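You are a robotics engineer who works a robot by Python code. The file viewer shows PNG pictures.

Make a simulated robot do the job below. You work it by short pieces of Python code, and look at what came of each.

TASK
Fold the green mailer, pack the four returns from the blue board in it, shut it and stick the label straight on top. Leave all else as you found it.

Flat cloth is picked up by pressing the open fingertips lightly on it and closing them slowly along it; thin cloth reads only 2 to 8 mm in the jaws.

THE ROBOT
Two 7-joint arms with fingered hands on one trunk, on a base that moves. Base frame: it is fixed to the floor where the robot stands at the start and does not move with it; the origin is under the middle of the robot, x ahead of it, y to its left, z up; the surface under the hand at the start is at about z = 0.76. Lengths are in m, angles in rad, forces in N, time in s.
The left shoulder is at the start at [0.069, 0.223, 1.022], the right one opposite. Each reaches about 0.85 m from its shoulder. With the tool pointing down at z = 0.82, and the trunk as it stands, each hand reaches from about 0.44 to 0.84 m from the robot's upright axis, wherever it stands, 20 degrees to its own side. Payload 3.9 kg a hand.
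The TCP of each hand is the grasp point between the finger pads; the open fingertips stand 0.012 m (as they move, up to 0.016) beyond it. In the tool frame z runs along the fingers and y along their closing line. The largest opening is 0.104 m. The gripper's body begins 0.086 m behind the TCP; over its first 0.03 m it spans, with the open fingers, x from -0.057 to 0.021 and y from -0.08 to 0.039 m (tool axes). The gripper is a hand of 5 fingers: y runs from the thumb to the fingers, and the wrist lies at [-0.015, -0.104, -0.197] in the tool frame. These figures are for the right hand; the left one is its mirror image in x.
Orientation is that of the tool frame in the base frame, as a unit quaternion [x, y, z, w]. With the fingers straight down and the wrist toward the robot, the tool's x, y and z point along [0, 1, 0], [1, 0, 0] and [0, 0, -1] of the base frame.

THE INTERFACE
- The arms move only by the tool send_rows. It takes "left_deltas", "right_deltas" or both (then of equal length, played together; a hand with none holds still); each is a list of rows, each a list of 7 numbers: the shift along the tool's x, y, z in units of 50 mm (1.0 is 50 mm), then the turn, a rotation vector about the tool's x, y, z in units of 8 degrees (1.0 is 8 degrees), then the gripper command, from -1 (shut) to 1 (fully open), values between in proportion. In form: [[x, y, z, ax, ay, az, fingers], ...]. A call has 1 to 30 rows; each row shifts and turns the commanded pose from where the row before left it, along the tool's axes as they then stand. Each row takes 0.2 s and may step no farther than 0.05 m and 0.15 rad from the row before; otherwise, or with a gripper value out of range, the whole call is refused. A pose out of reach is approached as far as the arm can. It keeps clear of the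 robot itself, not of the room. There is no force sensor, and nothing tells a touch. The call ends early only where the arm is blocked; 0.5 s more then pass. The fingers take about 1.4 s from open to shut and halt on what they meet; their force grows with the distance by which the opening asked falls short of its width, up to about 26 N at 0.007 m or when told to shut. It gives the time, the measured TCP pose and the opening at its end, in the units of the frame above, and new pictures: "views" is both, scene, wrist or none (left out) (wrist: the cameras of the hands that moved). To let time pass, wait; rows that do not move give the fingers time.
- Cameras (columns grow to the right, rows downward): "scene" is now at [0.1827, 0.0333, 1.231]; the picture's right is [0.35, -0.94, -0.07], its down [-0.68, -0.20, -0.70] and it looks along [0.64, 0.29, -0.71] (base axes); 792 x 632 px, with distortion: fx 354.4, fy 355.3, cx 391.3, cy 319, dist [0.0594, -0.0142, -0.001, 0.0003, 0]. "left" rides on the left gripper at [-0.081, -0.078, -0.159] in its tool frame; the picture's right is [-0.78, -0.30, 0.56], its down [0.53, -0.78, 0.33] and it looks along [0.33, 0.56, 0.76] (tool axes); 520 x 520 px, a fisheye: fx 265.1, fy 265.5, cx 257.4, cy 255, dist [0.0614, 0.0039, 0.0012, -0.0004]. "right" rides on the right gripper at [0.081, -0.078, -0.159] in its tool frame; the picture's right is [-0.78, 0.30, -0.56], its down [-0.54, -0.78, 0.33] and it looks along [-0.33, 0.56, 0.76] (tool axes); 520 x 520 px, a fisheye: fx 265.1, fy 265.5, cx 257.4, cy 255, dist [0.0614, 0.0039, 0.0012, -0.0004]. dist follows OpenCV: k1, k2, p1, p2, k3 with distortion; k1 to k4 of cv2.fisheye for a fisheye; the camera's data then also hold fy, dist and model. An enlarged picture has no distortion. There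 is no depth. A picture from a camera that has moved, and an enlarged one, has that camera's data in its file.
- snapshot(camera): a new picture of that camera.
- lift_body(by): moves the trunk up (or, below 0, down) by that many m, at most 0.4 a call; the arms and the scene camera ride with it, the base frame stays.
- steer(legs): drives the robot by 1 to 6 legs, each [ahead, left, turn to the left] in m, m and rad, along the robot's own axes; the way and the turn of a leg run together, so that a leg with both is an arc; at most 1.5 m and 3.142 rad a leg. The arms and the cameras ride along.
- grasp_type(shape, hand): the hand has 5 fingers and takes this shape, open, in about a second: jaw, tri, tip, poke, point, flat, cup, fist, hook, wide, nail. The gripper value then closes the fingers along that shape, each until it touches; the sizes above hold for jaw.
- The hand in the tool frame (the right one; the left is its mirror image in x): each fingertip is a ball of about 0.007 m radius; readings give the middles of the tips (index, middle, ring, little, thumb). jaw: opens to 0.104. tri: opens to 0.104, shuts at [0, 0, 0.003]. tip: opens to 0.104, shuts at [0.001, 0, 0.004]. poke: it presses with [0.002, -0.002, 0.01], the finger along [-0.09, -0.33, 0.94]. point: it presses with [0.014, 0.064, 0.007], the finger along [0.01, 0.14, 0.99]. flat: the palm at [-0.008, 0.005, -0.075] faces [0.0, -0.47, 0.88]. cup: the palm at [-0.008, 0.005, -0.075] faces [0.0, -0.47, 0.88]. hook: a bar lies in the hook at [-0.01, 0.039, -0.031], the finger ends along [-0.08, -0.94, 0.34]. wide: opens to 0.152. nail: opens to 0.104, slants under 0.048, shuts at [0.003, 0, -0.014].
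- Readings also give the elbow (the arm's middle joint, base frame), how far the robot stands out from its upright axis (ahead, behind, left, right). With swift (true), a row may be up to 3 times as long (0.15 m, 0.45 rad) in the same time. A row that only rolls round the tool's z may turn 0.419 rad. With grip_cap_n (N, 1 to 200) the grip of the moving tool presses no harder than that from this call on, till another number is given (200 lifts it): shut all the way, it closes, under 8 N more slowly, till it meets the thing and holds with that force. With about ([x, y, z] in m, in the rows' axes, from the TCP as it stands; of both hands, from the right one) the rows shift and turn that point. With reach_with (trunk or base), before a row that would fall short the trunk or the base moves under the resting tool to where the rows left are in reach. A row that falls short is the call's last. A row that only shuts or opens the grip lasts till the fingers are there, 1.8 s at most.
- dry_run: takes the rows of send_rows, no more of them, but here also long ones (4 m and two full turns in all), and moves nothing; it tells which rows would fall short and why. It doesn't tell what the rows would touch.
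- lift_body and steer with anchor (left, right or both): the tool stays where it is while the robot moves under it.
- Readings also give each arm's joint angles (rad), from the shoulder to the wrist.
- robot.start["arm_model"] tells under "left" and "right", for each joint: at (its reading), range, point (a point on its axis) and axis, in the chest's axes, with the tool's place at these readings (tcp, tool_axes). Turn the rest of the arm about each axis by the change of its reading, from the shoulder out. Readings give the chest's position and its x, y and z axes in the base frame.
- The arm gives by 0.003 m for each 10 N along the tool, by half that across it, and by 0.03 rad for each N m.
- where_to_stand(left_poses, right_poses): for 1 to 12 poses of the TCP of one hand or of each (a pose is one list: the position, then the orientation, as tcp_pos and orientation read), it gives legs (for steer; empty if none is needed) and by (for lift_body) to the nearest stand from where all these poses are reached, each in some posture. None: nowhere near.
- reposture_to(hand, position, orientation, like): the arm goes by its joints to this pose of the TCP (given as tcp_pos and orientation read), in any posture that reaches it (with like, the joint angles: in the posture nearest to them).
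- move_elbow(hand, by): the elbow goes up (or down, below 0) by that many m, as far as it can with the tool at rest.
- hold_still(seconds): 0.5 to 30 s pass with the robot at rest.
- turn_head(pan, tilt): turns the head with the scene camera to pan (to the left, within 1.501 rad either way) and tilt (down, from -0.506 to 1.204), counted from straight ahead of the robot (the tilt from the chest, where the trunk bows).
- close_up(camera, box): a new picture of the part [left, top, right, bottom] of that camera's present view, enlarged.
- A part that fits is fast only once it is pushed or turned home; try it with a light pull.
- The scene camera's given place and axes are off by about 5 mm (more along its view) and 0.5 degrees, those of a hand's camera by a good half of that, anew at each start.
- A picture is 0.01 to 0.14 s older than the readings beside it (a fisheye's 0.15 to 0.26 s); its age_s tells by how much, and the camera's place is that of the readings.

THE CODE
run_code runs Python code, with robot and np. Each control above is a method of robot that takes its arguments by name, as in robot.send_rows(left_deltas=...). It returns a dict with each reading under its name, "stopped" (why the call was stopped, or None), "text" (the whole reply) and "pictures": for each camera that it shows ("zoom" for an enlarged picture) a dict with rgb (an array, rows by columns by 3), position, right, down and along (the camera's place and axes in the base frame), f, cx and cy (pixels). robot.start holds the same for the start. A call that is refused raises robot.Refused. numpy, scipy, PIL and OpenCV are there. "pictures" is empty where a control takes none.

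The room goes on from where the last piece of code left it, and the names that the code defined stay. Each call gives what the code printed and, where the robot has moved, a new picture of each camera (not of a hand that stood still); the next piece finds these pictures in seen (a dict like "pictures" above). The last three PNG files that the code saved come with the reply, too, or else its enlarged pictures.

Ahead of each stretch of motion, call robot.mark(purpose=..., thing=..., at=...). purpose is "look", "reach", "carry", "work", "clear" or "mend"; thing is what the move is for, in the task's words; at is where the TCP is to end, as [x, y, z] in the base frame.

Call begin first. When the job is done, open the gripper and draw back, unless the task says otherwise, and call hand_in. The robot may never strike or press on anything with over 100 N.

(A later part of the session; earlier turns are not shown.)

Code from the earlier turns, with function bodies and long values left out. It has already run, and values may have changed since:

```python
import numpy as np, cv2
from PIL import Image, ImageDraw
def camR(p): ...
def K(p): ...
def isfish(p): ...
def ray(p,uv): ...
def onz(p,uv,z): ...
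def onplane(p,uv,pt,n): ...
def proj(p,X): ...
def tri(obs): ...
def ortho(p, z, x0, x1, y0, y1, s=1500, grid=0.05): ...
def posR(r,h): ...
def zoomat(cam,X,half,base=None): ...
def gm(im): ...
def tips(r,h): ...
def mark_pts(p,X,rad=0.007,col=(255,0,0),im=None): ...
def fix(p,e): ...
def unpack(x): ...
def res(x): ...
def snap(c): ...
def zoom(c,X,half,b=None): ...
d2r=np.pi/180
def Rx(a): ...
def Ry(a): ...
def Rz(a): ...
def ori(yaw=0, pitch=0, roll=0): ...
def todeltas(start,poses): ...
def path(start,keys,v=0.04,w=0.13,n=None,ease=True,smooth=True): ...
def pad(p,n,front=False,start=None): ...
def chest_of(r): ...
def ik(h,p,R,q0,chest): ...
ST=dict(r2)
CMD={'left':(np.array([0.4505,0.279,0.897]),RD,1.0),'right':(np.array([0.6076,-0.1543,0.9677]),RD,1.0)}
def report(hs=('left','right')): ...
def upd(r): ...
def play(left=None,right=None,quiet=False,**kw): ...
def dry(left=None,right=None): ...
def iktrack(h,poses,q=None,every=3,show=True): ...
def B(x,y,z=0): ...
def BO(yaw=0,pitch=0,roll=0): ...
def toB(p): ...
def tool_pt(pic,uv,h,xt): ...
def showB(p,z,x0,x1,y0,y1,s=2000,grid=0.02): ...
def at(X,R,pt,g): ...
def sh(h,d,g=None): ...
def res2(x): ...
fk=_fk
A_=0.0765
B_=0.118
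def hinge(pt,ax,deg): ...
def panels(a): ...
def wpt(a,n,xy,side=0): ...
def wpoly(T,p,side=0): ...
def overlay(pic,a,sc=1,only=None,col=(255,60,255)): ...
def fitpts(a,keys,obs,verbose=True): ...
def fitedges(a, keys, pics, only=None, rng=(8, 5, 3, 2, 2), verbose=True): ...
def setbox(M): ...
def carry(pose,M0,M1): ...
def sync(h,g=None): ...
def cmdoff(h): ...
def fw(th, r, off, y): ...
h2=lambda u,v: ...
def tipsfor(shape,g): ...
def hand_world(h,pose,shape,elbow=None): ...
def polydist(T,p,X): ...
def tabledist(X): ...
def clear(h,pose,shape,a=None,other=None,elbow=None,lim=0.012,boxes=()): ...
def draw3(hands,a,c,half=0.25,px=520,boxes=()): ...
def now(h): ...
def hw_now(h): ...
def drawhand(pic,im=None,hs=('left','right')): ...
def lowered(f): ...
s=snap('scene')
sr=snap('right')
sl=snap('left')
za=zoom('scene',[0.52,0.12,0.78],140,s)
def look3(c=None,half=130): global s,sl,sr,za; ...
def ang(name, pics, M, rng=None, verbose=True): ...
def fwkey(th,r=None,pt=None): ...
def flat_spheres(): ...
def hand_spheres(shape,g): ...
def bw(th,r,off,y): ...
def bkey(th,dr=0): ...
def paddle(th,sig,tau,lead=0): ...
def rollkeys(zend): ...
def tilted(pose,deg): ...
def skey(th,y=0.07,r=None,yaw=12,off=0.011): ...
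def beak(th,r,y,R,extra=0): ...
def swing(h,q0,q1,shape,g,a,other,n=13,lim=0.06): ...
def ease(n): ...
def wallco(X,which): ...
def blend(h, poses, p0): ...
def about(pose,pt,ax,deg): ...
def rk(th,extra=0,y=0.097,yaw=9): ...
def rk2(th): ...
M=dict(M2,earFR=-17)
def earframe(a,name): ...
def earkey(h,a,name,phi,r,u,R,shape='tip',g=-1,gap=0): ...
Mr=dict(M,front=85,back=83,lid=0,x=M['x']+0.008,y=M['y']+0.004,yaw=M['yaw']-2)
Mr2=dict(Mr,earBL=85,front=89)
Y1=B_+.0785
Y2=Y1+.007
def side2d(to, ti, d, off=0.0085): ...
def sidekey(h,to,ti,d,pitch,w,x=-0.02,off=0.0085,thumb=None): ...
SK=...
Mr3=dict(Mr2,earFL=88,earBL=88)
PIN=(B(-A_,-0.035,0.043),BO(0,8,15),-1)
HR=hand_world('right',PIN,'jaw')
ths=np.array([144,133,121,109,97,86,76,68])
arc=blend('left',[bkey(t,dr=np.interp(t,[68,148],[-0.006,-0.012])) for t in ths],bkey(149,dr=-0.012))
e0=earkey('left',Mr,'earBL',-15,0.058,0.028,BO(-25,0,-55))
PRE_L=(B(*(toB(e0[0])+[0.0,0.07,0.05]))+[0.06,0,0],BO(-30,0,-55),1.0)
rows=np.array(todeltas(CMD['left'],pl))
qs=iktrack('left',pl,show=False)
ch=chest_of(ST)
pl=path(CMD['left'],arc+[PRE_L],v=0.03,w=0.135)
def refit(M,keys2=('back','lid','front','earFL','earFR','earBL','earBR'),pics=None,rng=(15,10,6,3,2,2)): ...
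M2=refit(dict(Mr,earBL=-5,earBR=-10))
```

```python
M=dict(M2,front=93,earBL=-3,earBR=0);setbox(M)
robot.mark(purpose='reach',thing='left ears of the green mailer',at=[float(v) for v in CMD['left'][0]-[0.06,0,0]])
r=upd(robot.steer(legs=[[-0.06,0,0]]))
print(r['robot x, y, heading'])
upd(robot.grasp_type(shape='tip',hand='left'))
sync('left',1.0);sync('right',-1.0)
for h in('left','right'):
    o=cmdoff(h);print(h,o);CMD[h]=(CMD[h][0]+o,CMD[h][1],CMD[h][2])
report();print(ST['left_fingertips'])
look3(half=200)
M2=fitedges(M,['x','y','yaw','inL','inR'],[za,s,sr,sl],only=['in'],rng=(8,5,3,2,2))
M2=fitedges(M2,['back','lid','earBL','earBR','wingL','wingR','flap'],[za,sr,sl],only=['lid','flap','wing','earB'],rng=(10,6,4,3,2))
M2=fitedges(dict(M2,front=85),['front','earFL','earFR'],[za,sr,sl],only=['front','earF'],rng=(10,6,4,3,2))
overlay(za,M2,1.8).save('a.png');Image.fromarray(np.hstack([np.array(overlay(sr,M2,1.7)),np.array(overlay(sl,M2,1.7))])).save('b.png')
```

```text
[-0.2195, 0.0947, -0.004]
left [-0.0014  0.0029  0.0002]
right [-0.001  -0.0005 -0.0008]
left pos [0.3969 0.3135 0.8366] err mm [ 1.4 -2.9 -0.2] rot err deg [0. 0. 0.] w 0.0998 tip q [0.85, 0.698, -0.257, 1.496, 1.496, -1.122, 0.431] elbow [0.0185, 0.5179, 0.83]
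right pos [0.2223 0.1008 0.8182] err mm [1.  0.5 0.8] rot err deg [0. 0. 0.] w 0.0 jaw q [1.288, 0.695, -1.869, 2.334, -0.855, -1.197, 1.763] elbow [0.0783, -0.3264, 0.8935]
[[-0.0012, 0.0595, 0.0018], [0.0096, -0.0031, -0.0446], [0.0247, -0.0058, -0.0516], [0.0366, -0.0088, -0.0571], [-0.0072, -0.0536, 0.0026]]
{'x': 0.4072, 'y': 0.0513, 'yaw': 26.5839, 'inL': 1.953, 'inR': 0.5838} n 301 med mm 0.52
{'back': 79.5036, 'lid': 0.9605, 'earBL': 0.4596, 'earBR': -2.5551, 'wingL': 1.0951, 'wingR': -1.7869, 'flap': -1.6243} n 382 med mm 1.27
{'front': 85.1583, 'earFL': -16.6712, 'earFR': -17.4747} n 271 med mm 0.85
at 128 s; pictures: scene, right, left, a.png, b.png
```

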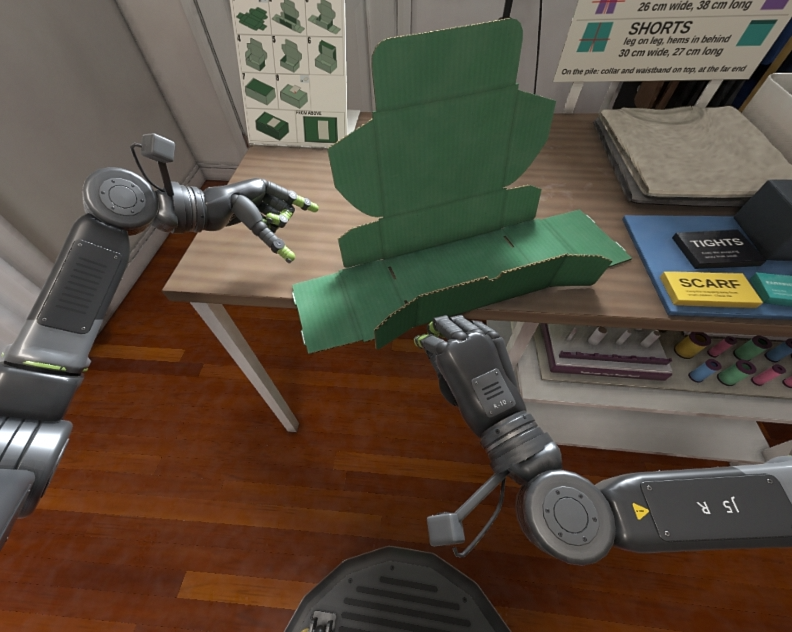

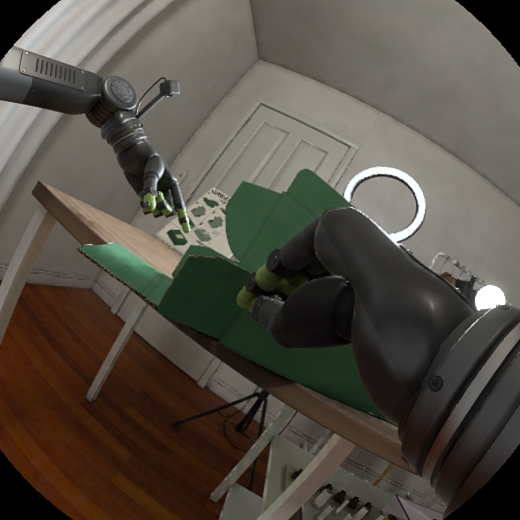

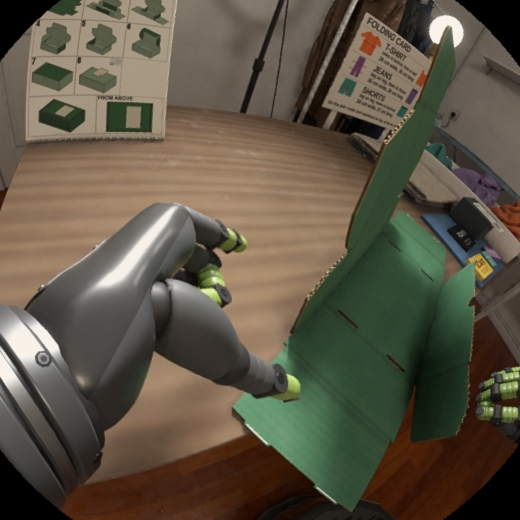

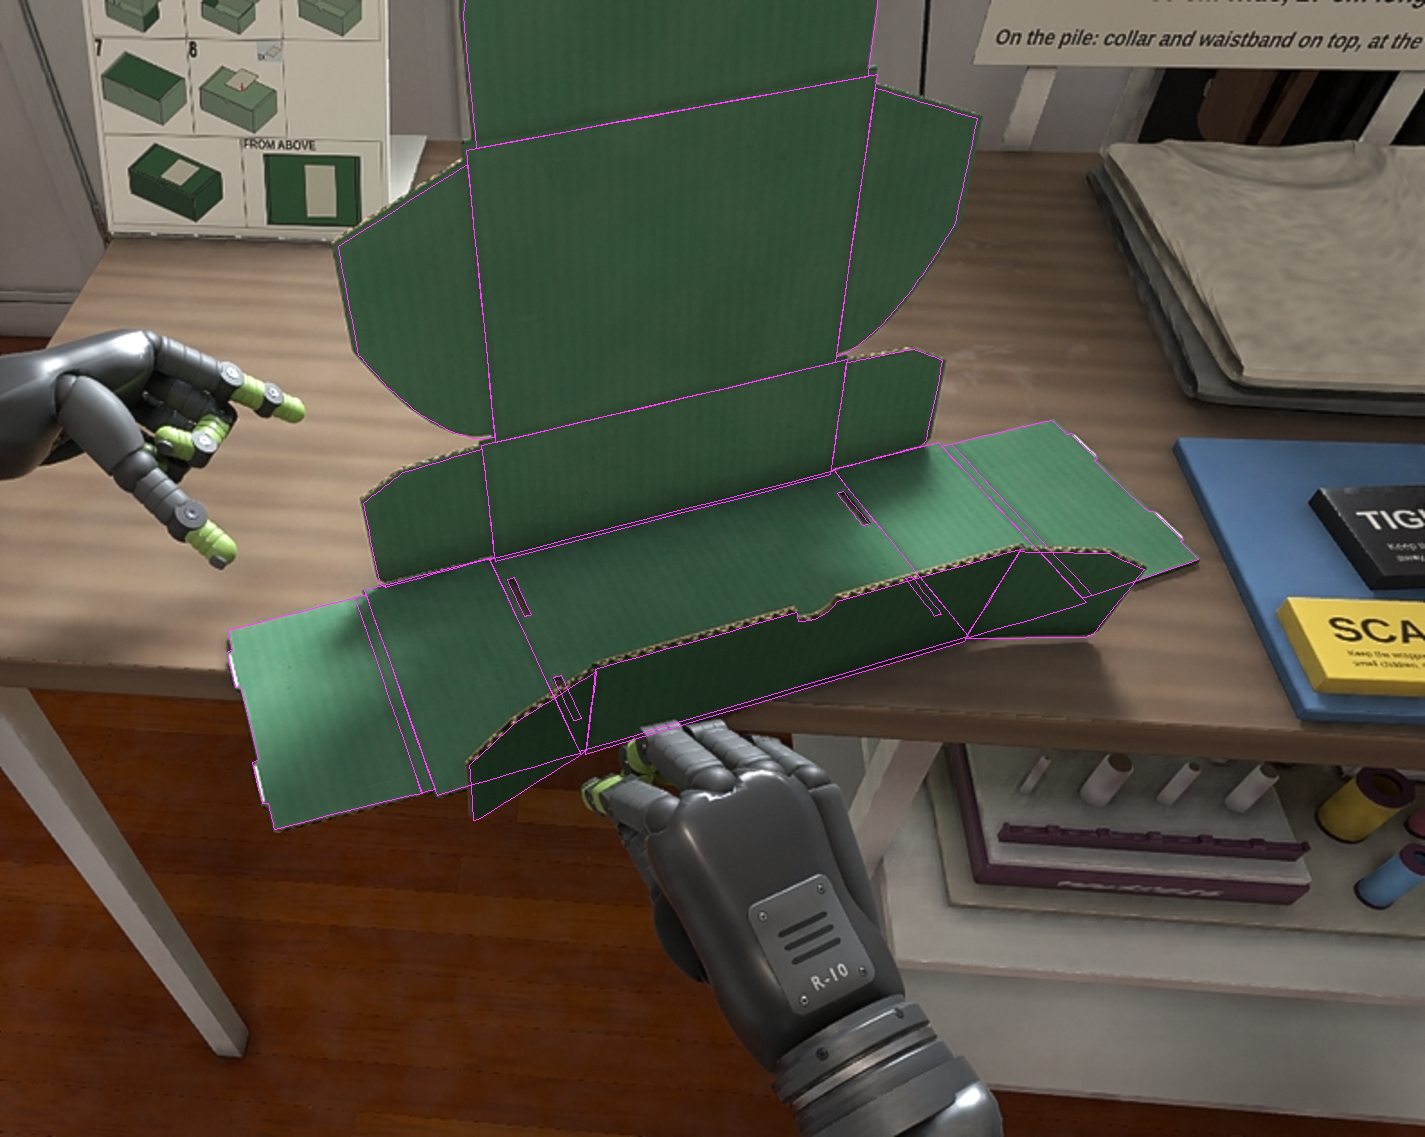

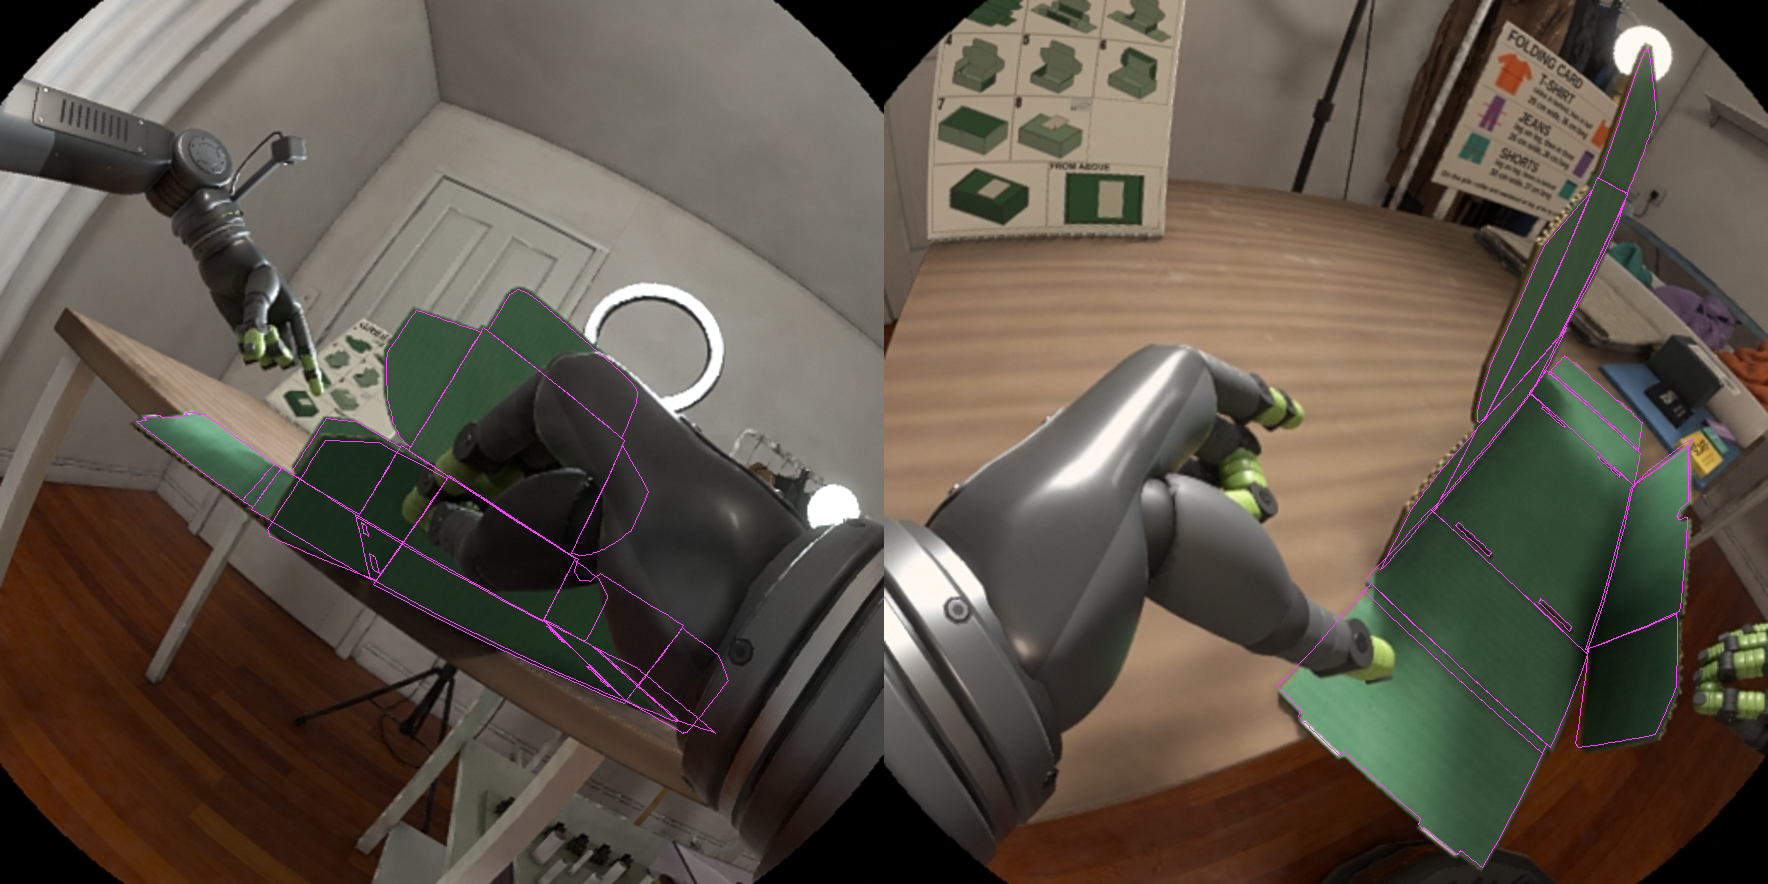

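```python
M=dict(M2,wingL=0,wingR=0,flap=0);setbox(M);ch=chest_of(ST)
PY=-0.03
def pinF(r,g,y=PY,pitch=7,roll=14,th=None,sy=1):
    return at(fw(th or M['front'],r,0,y),BO(0,pitch,roll*sy),[0,0,0.0035],g)
for pt in (0,5,10,15): print(pt,clear('right',pinF(0.027,-0.94,pitch=pt),'jaw',M,lim=0.02))
keys=[(B(-0.135,0.07,0.095),BO(6,42,4),-0.5),(B(-0.098,-0.005,0.108),BO(1,18,12),0.0),pinF(0.078,0.0),pinF(0.045,-0.2),pinF(0.027,-0.5)]
pr=path(CMD['right'],keys,v=[0.035,0.035,0.025,0.022,0.015])
e0=earkey('left',M,'earBL',-14,0.060,0.028,BO(-28,0,-54))
pl=path(CMD['left'],[(e0[0]+Rz(M['yaw']).apply([0.012,0.03,0.025]),e0[1],-1),e0],n=len(pr)-2)
pl=pad(pl,len(pr),front=True,start=CMD['left'])
qs=iktrack('right',pr,show=False)
for p,q,l in zip(pr,qs,pl):
    print(toB(p[0]).round(3),'%.2f'%p[2],q.round(2),clear('right',p,'jaw',M,lim=0.015,other=hand_world('left',l,'tip')),'||',clear('left',l,'tip',M,lim=0.015))
dry(pl,pr);
```

```text
0 table:m3 18,r3 18 | floor:m3 15,r3 15,i3 19 | front:m3 -0,i3 0,t3 0
5 table:m3 19,r3 19 | floor:m3 16,r3 16,t3 20 | front:m3 -0,i3 0,t3 0
10 table:t3 19,m3 20,r3 20 | floor:m3 17,r3 17,t3 19 | front:m3 -0,r3 0,i3 0 | earFR:l1 20
15 table:t3 19 | floor:m3 17,r3 18,t3 18 | front:l3 -1,r3 -0,m3 -0 | earFR:l1 18
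[-0.143  0.114  0.068] -0.89 [ 1.36  0.74 -1.85  2.37 -0.71 -1.15  1.75]  || 
[-0.139  0.087  0.087] -0.66 [ 1.51  0.83 -1.81  2.42 -0.41 -1.05  1.73]  || 
[-0.133  0.064  0.097] -0.46 [ 1.66  0.89 -1.8   2.4  -0.13 -0.94  1.69]  || 
[-0.123  0.04   0.102] -0.31 [ 1.8   0.92 -1.82  2.33  0.16 -0.81  1.62]  || 
[-0.111  0.018  0.106] -0.17 [ 1.95  0.92 -1.88  2.23  0.46 -0.7   1.51]  || 
[-0.1   -0.002  0.108] -0.02 [ 2.07  0.89 -1.96  2.1   0.79 -0.61  1.33]  || 
[-0.089 -0.022  0.098] 0.00 [ 2.13  0.84 -2.02  1.96  1.14 -0.55  1.06]  || 
[-0.083 -0.031  0.078] -0.03 [ 2.1   0.79 -2.04  1.85  1.35 -0.55  0.87]  || 
[-0.081 -0.031  0.055] -0.16 [ 2.05  0.78 -2.05  1.84  1.27 -0.51  0.91]  || 
[-0.08  -0.031  0.038] -0.38 [ 2.01  0.78 -2.05  1.83  1.22 -0.49  0.94] front:m3 14,l3 15,i3 15 || 
[-0.079 -0.031  0.032] -0.50 [ 2.    0.77 -2.05  1.82  1.2  -0.49  0.95] front:l1 11,m3 11,i3 12 || table:l1 10,l2 10,l3 13 | earBL:t2 10,t3 11
every row is in reach
left fingertips at the last pose, as now bent (base frame): [[0.489, 0.249, 0.784], [0.43, 0.296, 0.805], [0.426, 0.312, 0.797], [0.425, 0.324, 0.792], [0.373, 0.253, 0.784]]
right fingertips at the last pose, as now bent (base frame): [[0.35, -0.003, 0.79], [0.358, -0.02, 0.786], [0.365, -0.035, 0.785], [0.375, -0.05, 0.794], [0.353, -0.012, 0.792]]
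at 131 s; pictures: scene
```

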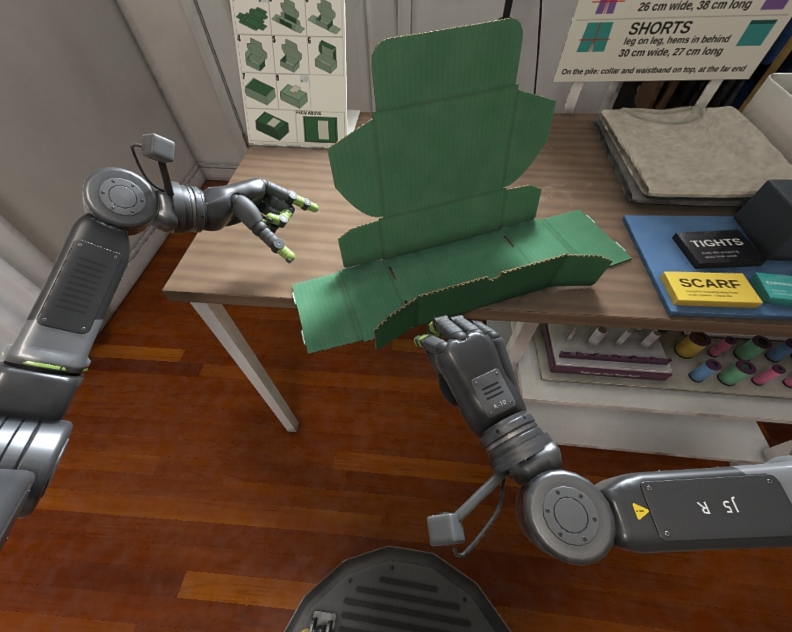

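```python
pl=[(p,R,max(-1,1-0.4*i)) for i,(p,R,g) in enumerate(pl)]
pr2=pr+[(pr[-1][0],pr[-1][1],-1.0)]
robot.mark(purpose='reach',thing='front wall and back left ear of the green mailer',at=[float(v) for v in pr[-1][0]])
play(pl,pr2)
print(toB(tips(ST,'right')).round(4));print(toB(tips(ST,'left')).round(4),ST['left_fingertips'])
look3(half=200)
M2=fitedges(M,['x','y','yaw','inL','inR'],[za,s,sr,sl],only=['in'],rng=(8,5,3,2,2))
M2=fitedges(M2,['front','earFL','earFR'],[za,sr,sl],only=['front','earF'],rng=(6,4,3,2))
overlay(za,M2,1.8).save('a.png')
```

```text
left pos [0.4325 0.252  0.7842] err mm [ 2.3 -3.  -0.9] rot err deg [-0.  -0.2 -0.1] w 0.0 tip q [0.873, 0.541, -0.368, 1.386, 1.342, -0.995, 0.429] elbow [0.0412, 0.4748, 0.8152]
right pos [ 0.3503 -0.0106  0.7916] err mm [ 0.1  1.1 -0.2] rot err deg [ 0.  -0.1  0.2] w 0.0006 jaw q [2.059, 0.756, -2.136, 1.834, 1.185, -0.433, 1.005] elbow [0.0887, -0.3443, 1.0847]
[[-0.0763 -0.0221  0.0306]
 [-0.0761 -0.0372  0.0274]
 [-0.0772 -0.0561  0.0255]
 [-0.0771 -0.0747  0.0326]
 [-0.0886 -0.0277  0.0291]]
[[0.1042 0.1717 0.0288]
 [0.1327 0.2123 0.0481]
 [0.1368 0.2274 0.0406]
 [0.1421 0.2387 0.0342]
 [0.1181 0.1697 0.0194]] [[-0.0042, -0.0089, -0.0021], [0.0092, -0.0028, -0.0533], [0.0242, -0.0063, -0.0613], [0.0367, -0.007, -0.0676], [0.0063, 0.0043, -0.0004]]
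{'x': 0.409, 'y': 0.0484, 'yaw': 24.0076, 'inL': 3.0763, 'inR': -0.3652} n 218 med mm 0.75
{'front': 83.3849, 'earFL': -15.0091, 'earFR': -15.9902} n 200 med mm 0.81
at 136 s; pictures: scene, right, left, a.png
```

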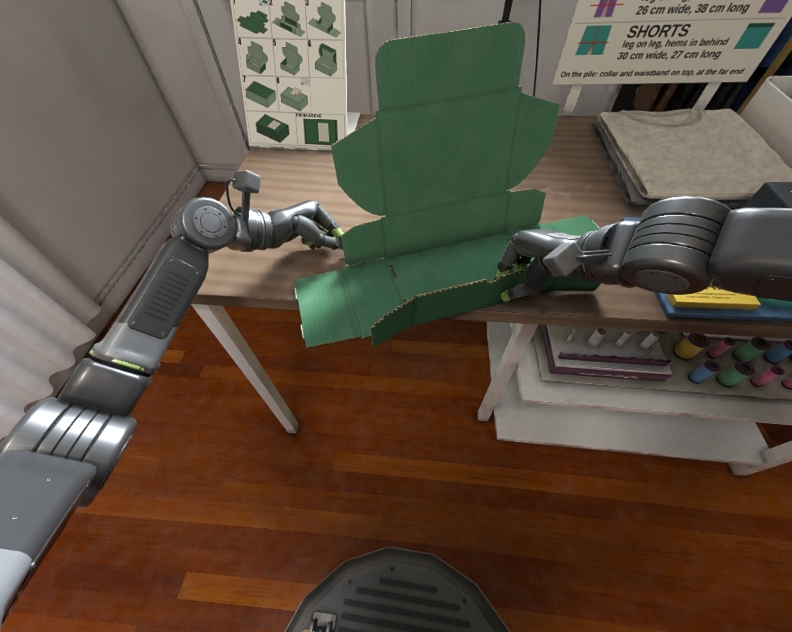

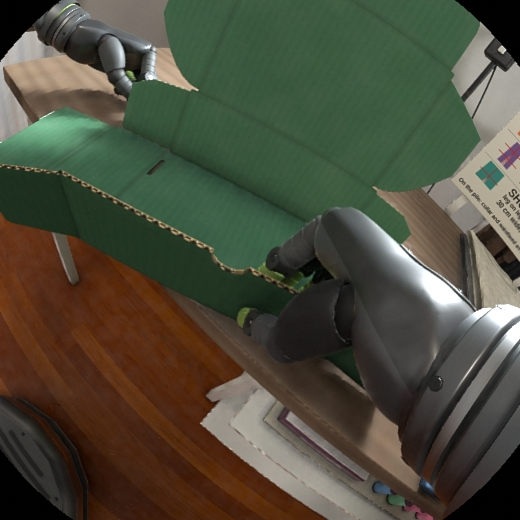

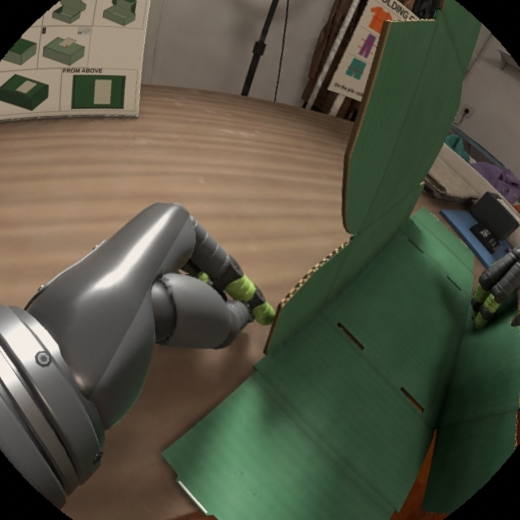

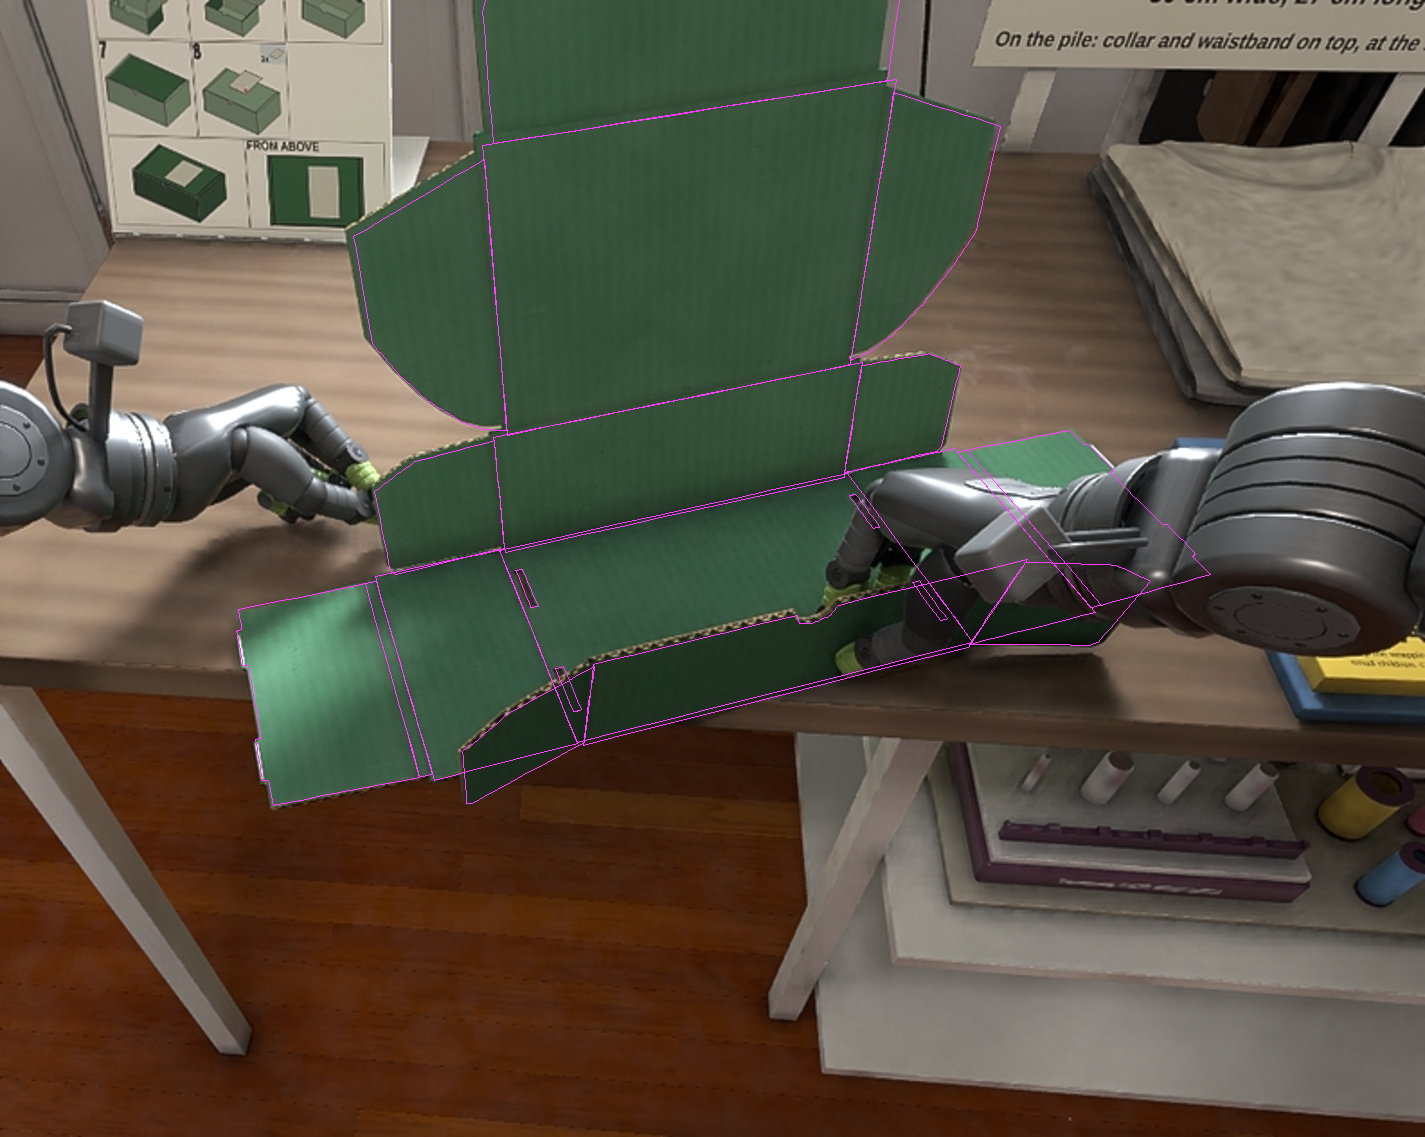

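```python
print(cmdoff('left'),cmdoff('right'))
M3=fitedges(M2,['x','y','yaw','z','roll','tilt','back','lid'],[za,s,sr,sl],only=['in','lid','flap','wing','earB'],rng=(6,4,3,2,2))
overlay(za,M3,1.8).save('a.png');Image.fromarray(np.hstack([np.array(overlay(sr,M3,1.7)),np.array(overlay(sl,M3,1.7))])).save('b.png')
```

```text
[ 0.0014 -0.0033 -0.0014] [ 0.0005 -0.0003 -0.0002]
{'x': 0.4069, 'y': 0.0486, 'yaw': 24.1322, 'z': 0.0007, 'roll': 0.0687, 'tilt': -1.0789, 'back': 75.5789, 'lid': 0.8448} n 703 med mm 0.99
at 136 s; pictures: scene, a.png, b.png
```

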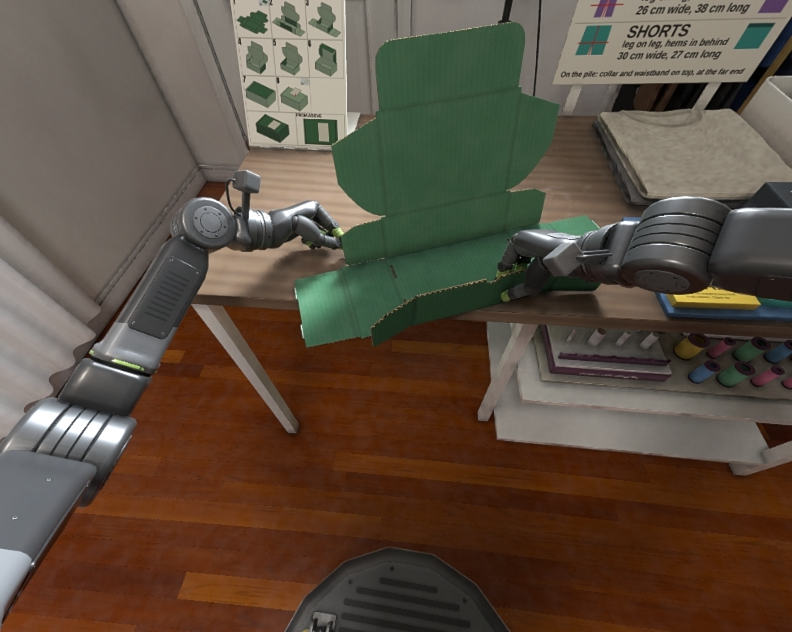

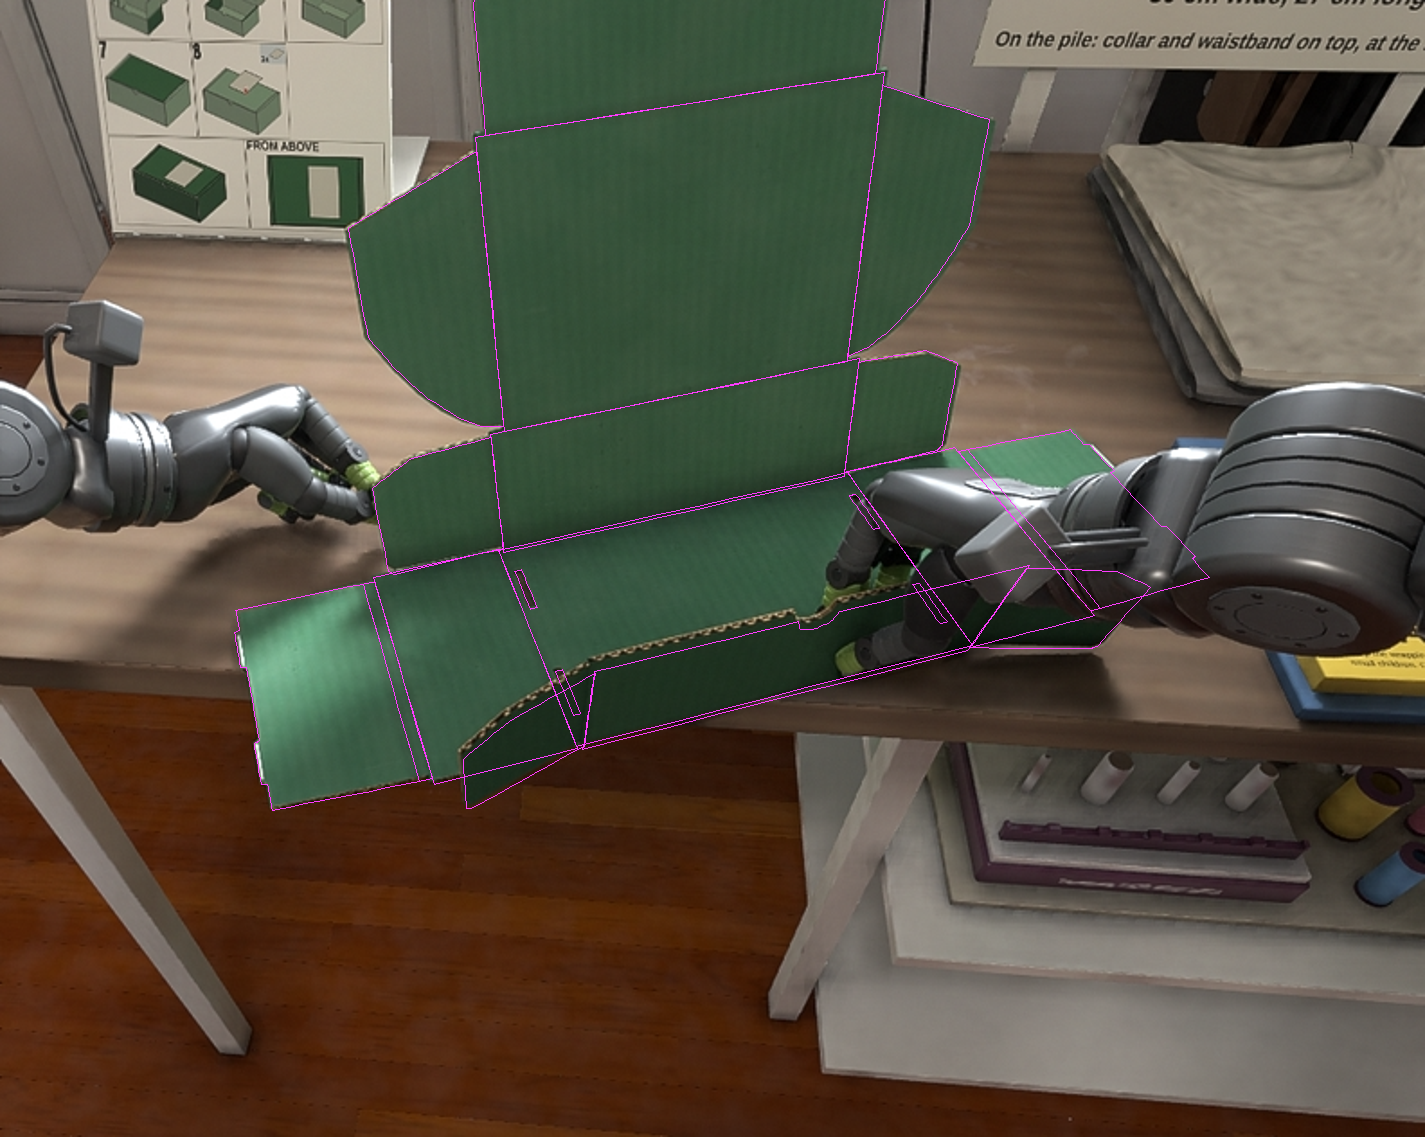

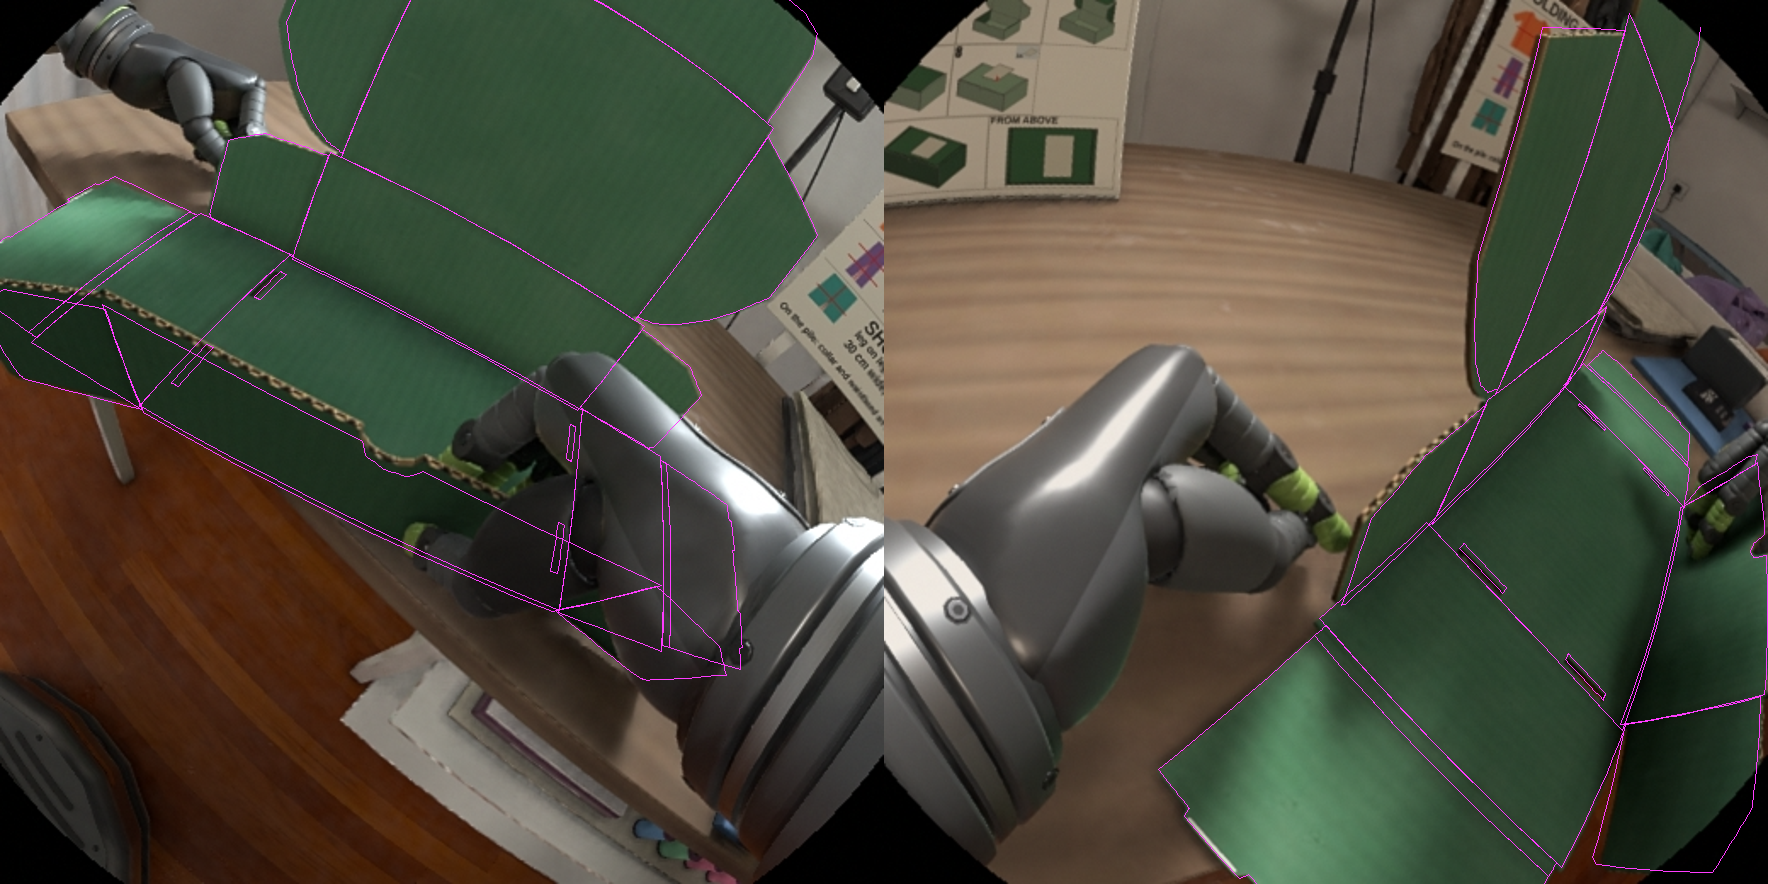

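```python
M=dict(M2,back=77,lid=0.5,front=84.5,x=0.4083,y=0.0485,yaw=24.05);setbox(M);ch=chest_of(ST)
o=cmdoff('left');CMD['left']=(CMD['left'][0]+o,CMD['left'][1],-1)
TIPL=np.array(ST['left_fingertips'])[[0,4]]
def earkey(h,a,name,phi,r,u,R,T,gap=0,g=-1):
    o,up,rad,n=earframe(dict(a,**{name:phi}),name)
    c=T.mean(0);off=(R.apply(T-c)@n).max()+0.0085+gap
    return at(o+up*u+rad*r-n*off,R,c,g)
def blkey(phi,gap=0):
    I=lambda xs,ys:np.interp(phi,xs,ys)
    a=dict(M,back=I([0,50],[77,87]))
    return earkey('left',a,'earBL',phi,I([0,145],[0.061,0.052]),0.025,BO(I([0,60,145],[-26,-10,14]),0,I([0,145],[-53,-47])),TIPL,gap),dict(a,earBL=max(phi,0))
phis=[0,14,30,47,64,81,98,114,128,139,145]
pl=[blkey(p)[0] for p in phis];qs=iktrack('left',pl,show=False);HR=hw_now('right')
print(toB(CMD['left'][0]))
for ph,p,q in zip(phis,pl,qs): print(ph,toB(p[0]).round(3),q.round(2),clear('left',p,'tip',blkey(ph)[1],other=HR,elbow=fk('left',q,ch)[2][3],lim=0.012))
rows=np.array(todeltas(CMD['left'],pl));print(np.linalg.norm(rows[:,:3],axis=1).round(2),np.linalg.norm(rows[:,3:6],axis=1).round(2))
```

```text
[0.1041 0.1761 0.0238]
0 [0.099 0.174 0.022] [ 0.88  0.53 -0.38  1.39  1.32 -1.    0.44] table:l1 9,l2 9,l3 11 | earBL:t3 -2,t2 -1
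14 [0.083 0.175 0.026] [ 0.81  0.56 -0.37  1.53  1.21 -0.97  0.6 ] earBL:t3 -0,t2 2
30 [0.065 0.172 0.028] [ 0.75  0.56 -0.36  1.68  1.05 -0.97  0.79] earBL:t3 -0,t2 5
47 [0.047 0.163 0.029] [ 0.69  0.53 -0.36  1.8   0.85 -1.    0.96] earBL:t3 -1
64 [0.034 0.15  0.029] [ 0.66  0.47 -0.36  1.88  0.66 -1.05  1.11] earBL:t3 -2,i3 4
81 [0.027 0.134 0.029] [ 0.65  0.39 -0.39  1.92  0.48 -1.12  1.22] earBL:t3 -2,i3 0
98 [0.024 0.116 0.029] [ 0.66  0.31 -0.42  1.92  0.31 -1.18  1.32] earBL:i3 -3,t3 -3
114 [0.027 0.1   0.029] [ 0.68  0.23 -0.46  1.9   0.17 -1.23  1.39] earBL:i3 -6,t3 -3,i2 -3
128 [0.033 0.088 0.029] [ 0.7   0.18 -0.48  1.86  0.07 -1.26  1.45] back:i1 9,i2 9,m2 9 | earBL:i3 -7,i2 -6,t3 -2
139 [0.038 0.081 0.029] [ 0.72  0.14 -0.49  1.83 -0.01 -1.29  1.49] back:m2 4,m1 4,i1 5 | earBL:i3 -8,i2 -8,i1 -3
145 [0.042 0.078 0.028] [ 0.73  0.12 -0.5   1.81 -0.05 -1.3   1.51] back:m2 1,m1 1,i1 2 | earBL:i2 -8,i3 -8,i1 -5
[0.11 0.33 0.38 0.4  0.37 0.36 0.35 0.33 0.25 0.18 0.1 ] [0.14 0.47 0.54 0.57 0.58 0.61 0.61 0.57 0.5  0.39 0.21]
at 136 s; pictures: scene
```

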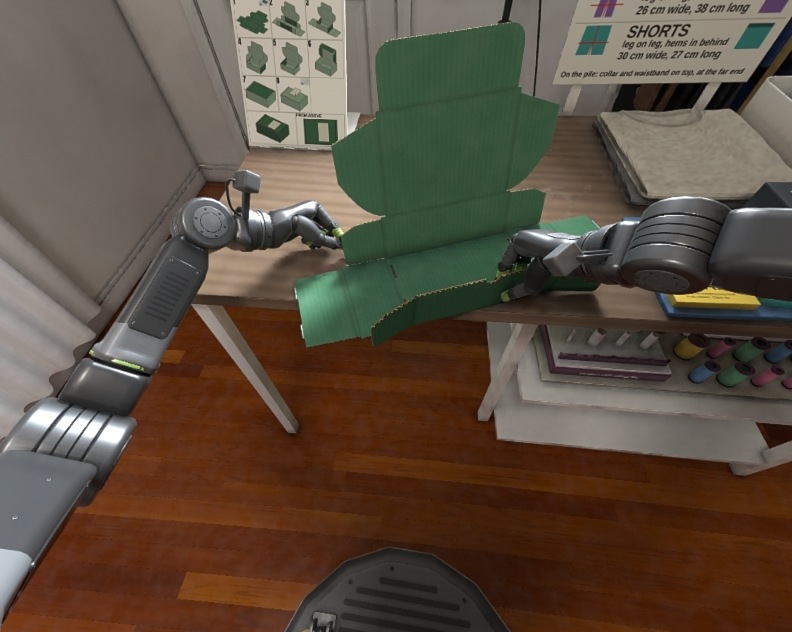

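```python
def blkey(phi,gap=0):
    I=lambda xs,ys:np.interp(phi,xs,ys)
    a=dict(M,back=I([0,50],[77,87]))
    return earkey('left',a,'earBL',phi,I([0,145],[0.060,0.053]),0.026,BO(I([0,60,145],[-26,-8,22]),0,I([0,145],[-53,-46])),TIPL,gap),dict(a,earBL=max(phi,0))
pl=[blkey(p)[0] for p in phis]
c=clear('left',pl[-1],'tip',blkey(145)[1],other=HR,lim=0.015);print(c)
assert 'earFL' not in c and 'OTHER' not in c
pr=[sh('right',[0,0,-0.002])]
robot.mark(purpose='work',thing='back left ear of the green mailer',at=[float(v) for v in pl[-1][0]])
play(pl,pr)
look3(half=200)
M2=fitedges(dict(M,earBL=140,back=80),['x','y','yaw','back'],[za,s,sr,sl],only=['in','lid','flap','wing'],rng=(15,10,6,3,2,2))
print(toB(tips(ST,'left')).round(4))
overlay(za,M2,1.8).save('a.png');Image.fromarray(np.hstack([np.array(overlay(sr,M2,1.7)),np.array(overlay(sl,M2,1.7))])).save('b.png')
```

```text
back:i1 6,i2 6,m2 6 | earBL:i3 -8,i2 -8,i1 -2
left pos [0.4148 0.1361 0.7896] err mm [-0.9  0.5  0.2] rot err deg [0.1 0.  0.1] w 0.0 tip q [0.819, 0.169, -0.658, 1.806, -0.129, -1.435, 1.758] elbow [0.0516, 0.3574, 0.7632]
right pos [ 0.3507 -0.0127  0.7911] err mm [ 0.5 -1.   1.3] rot err deg [ 0.1 -0.2 -0. ] w 0.0007 jaw q [2.065, 0.757, -2.133, 1.838, 1.187, -0.436, 1.004] elbow [0.0941, -0.3474, 1.0821]
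{'x': 0.4104, 'y': 0.0464, 'yaw': 22.1689, 'back': 77.2081} n 387 med mm 1.2
[[0.0378 0.0728 0.0315]
 [0.0227 0.1132 0.0569]
 [0.0135 0.1284 0.0515]
 [0.0077 0.1387 0.0469]
 [0.0421 0.0827 0.0251]]
at 142 s; pictures: scene, left, a.png, b.png
```

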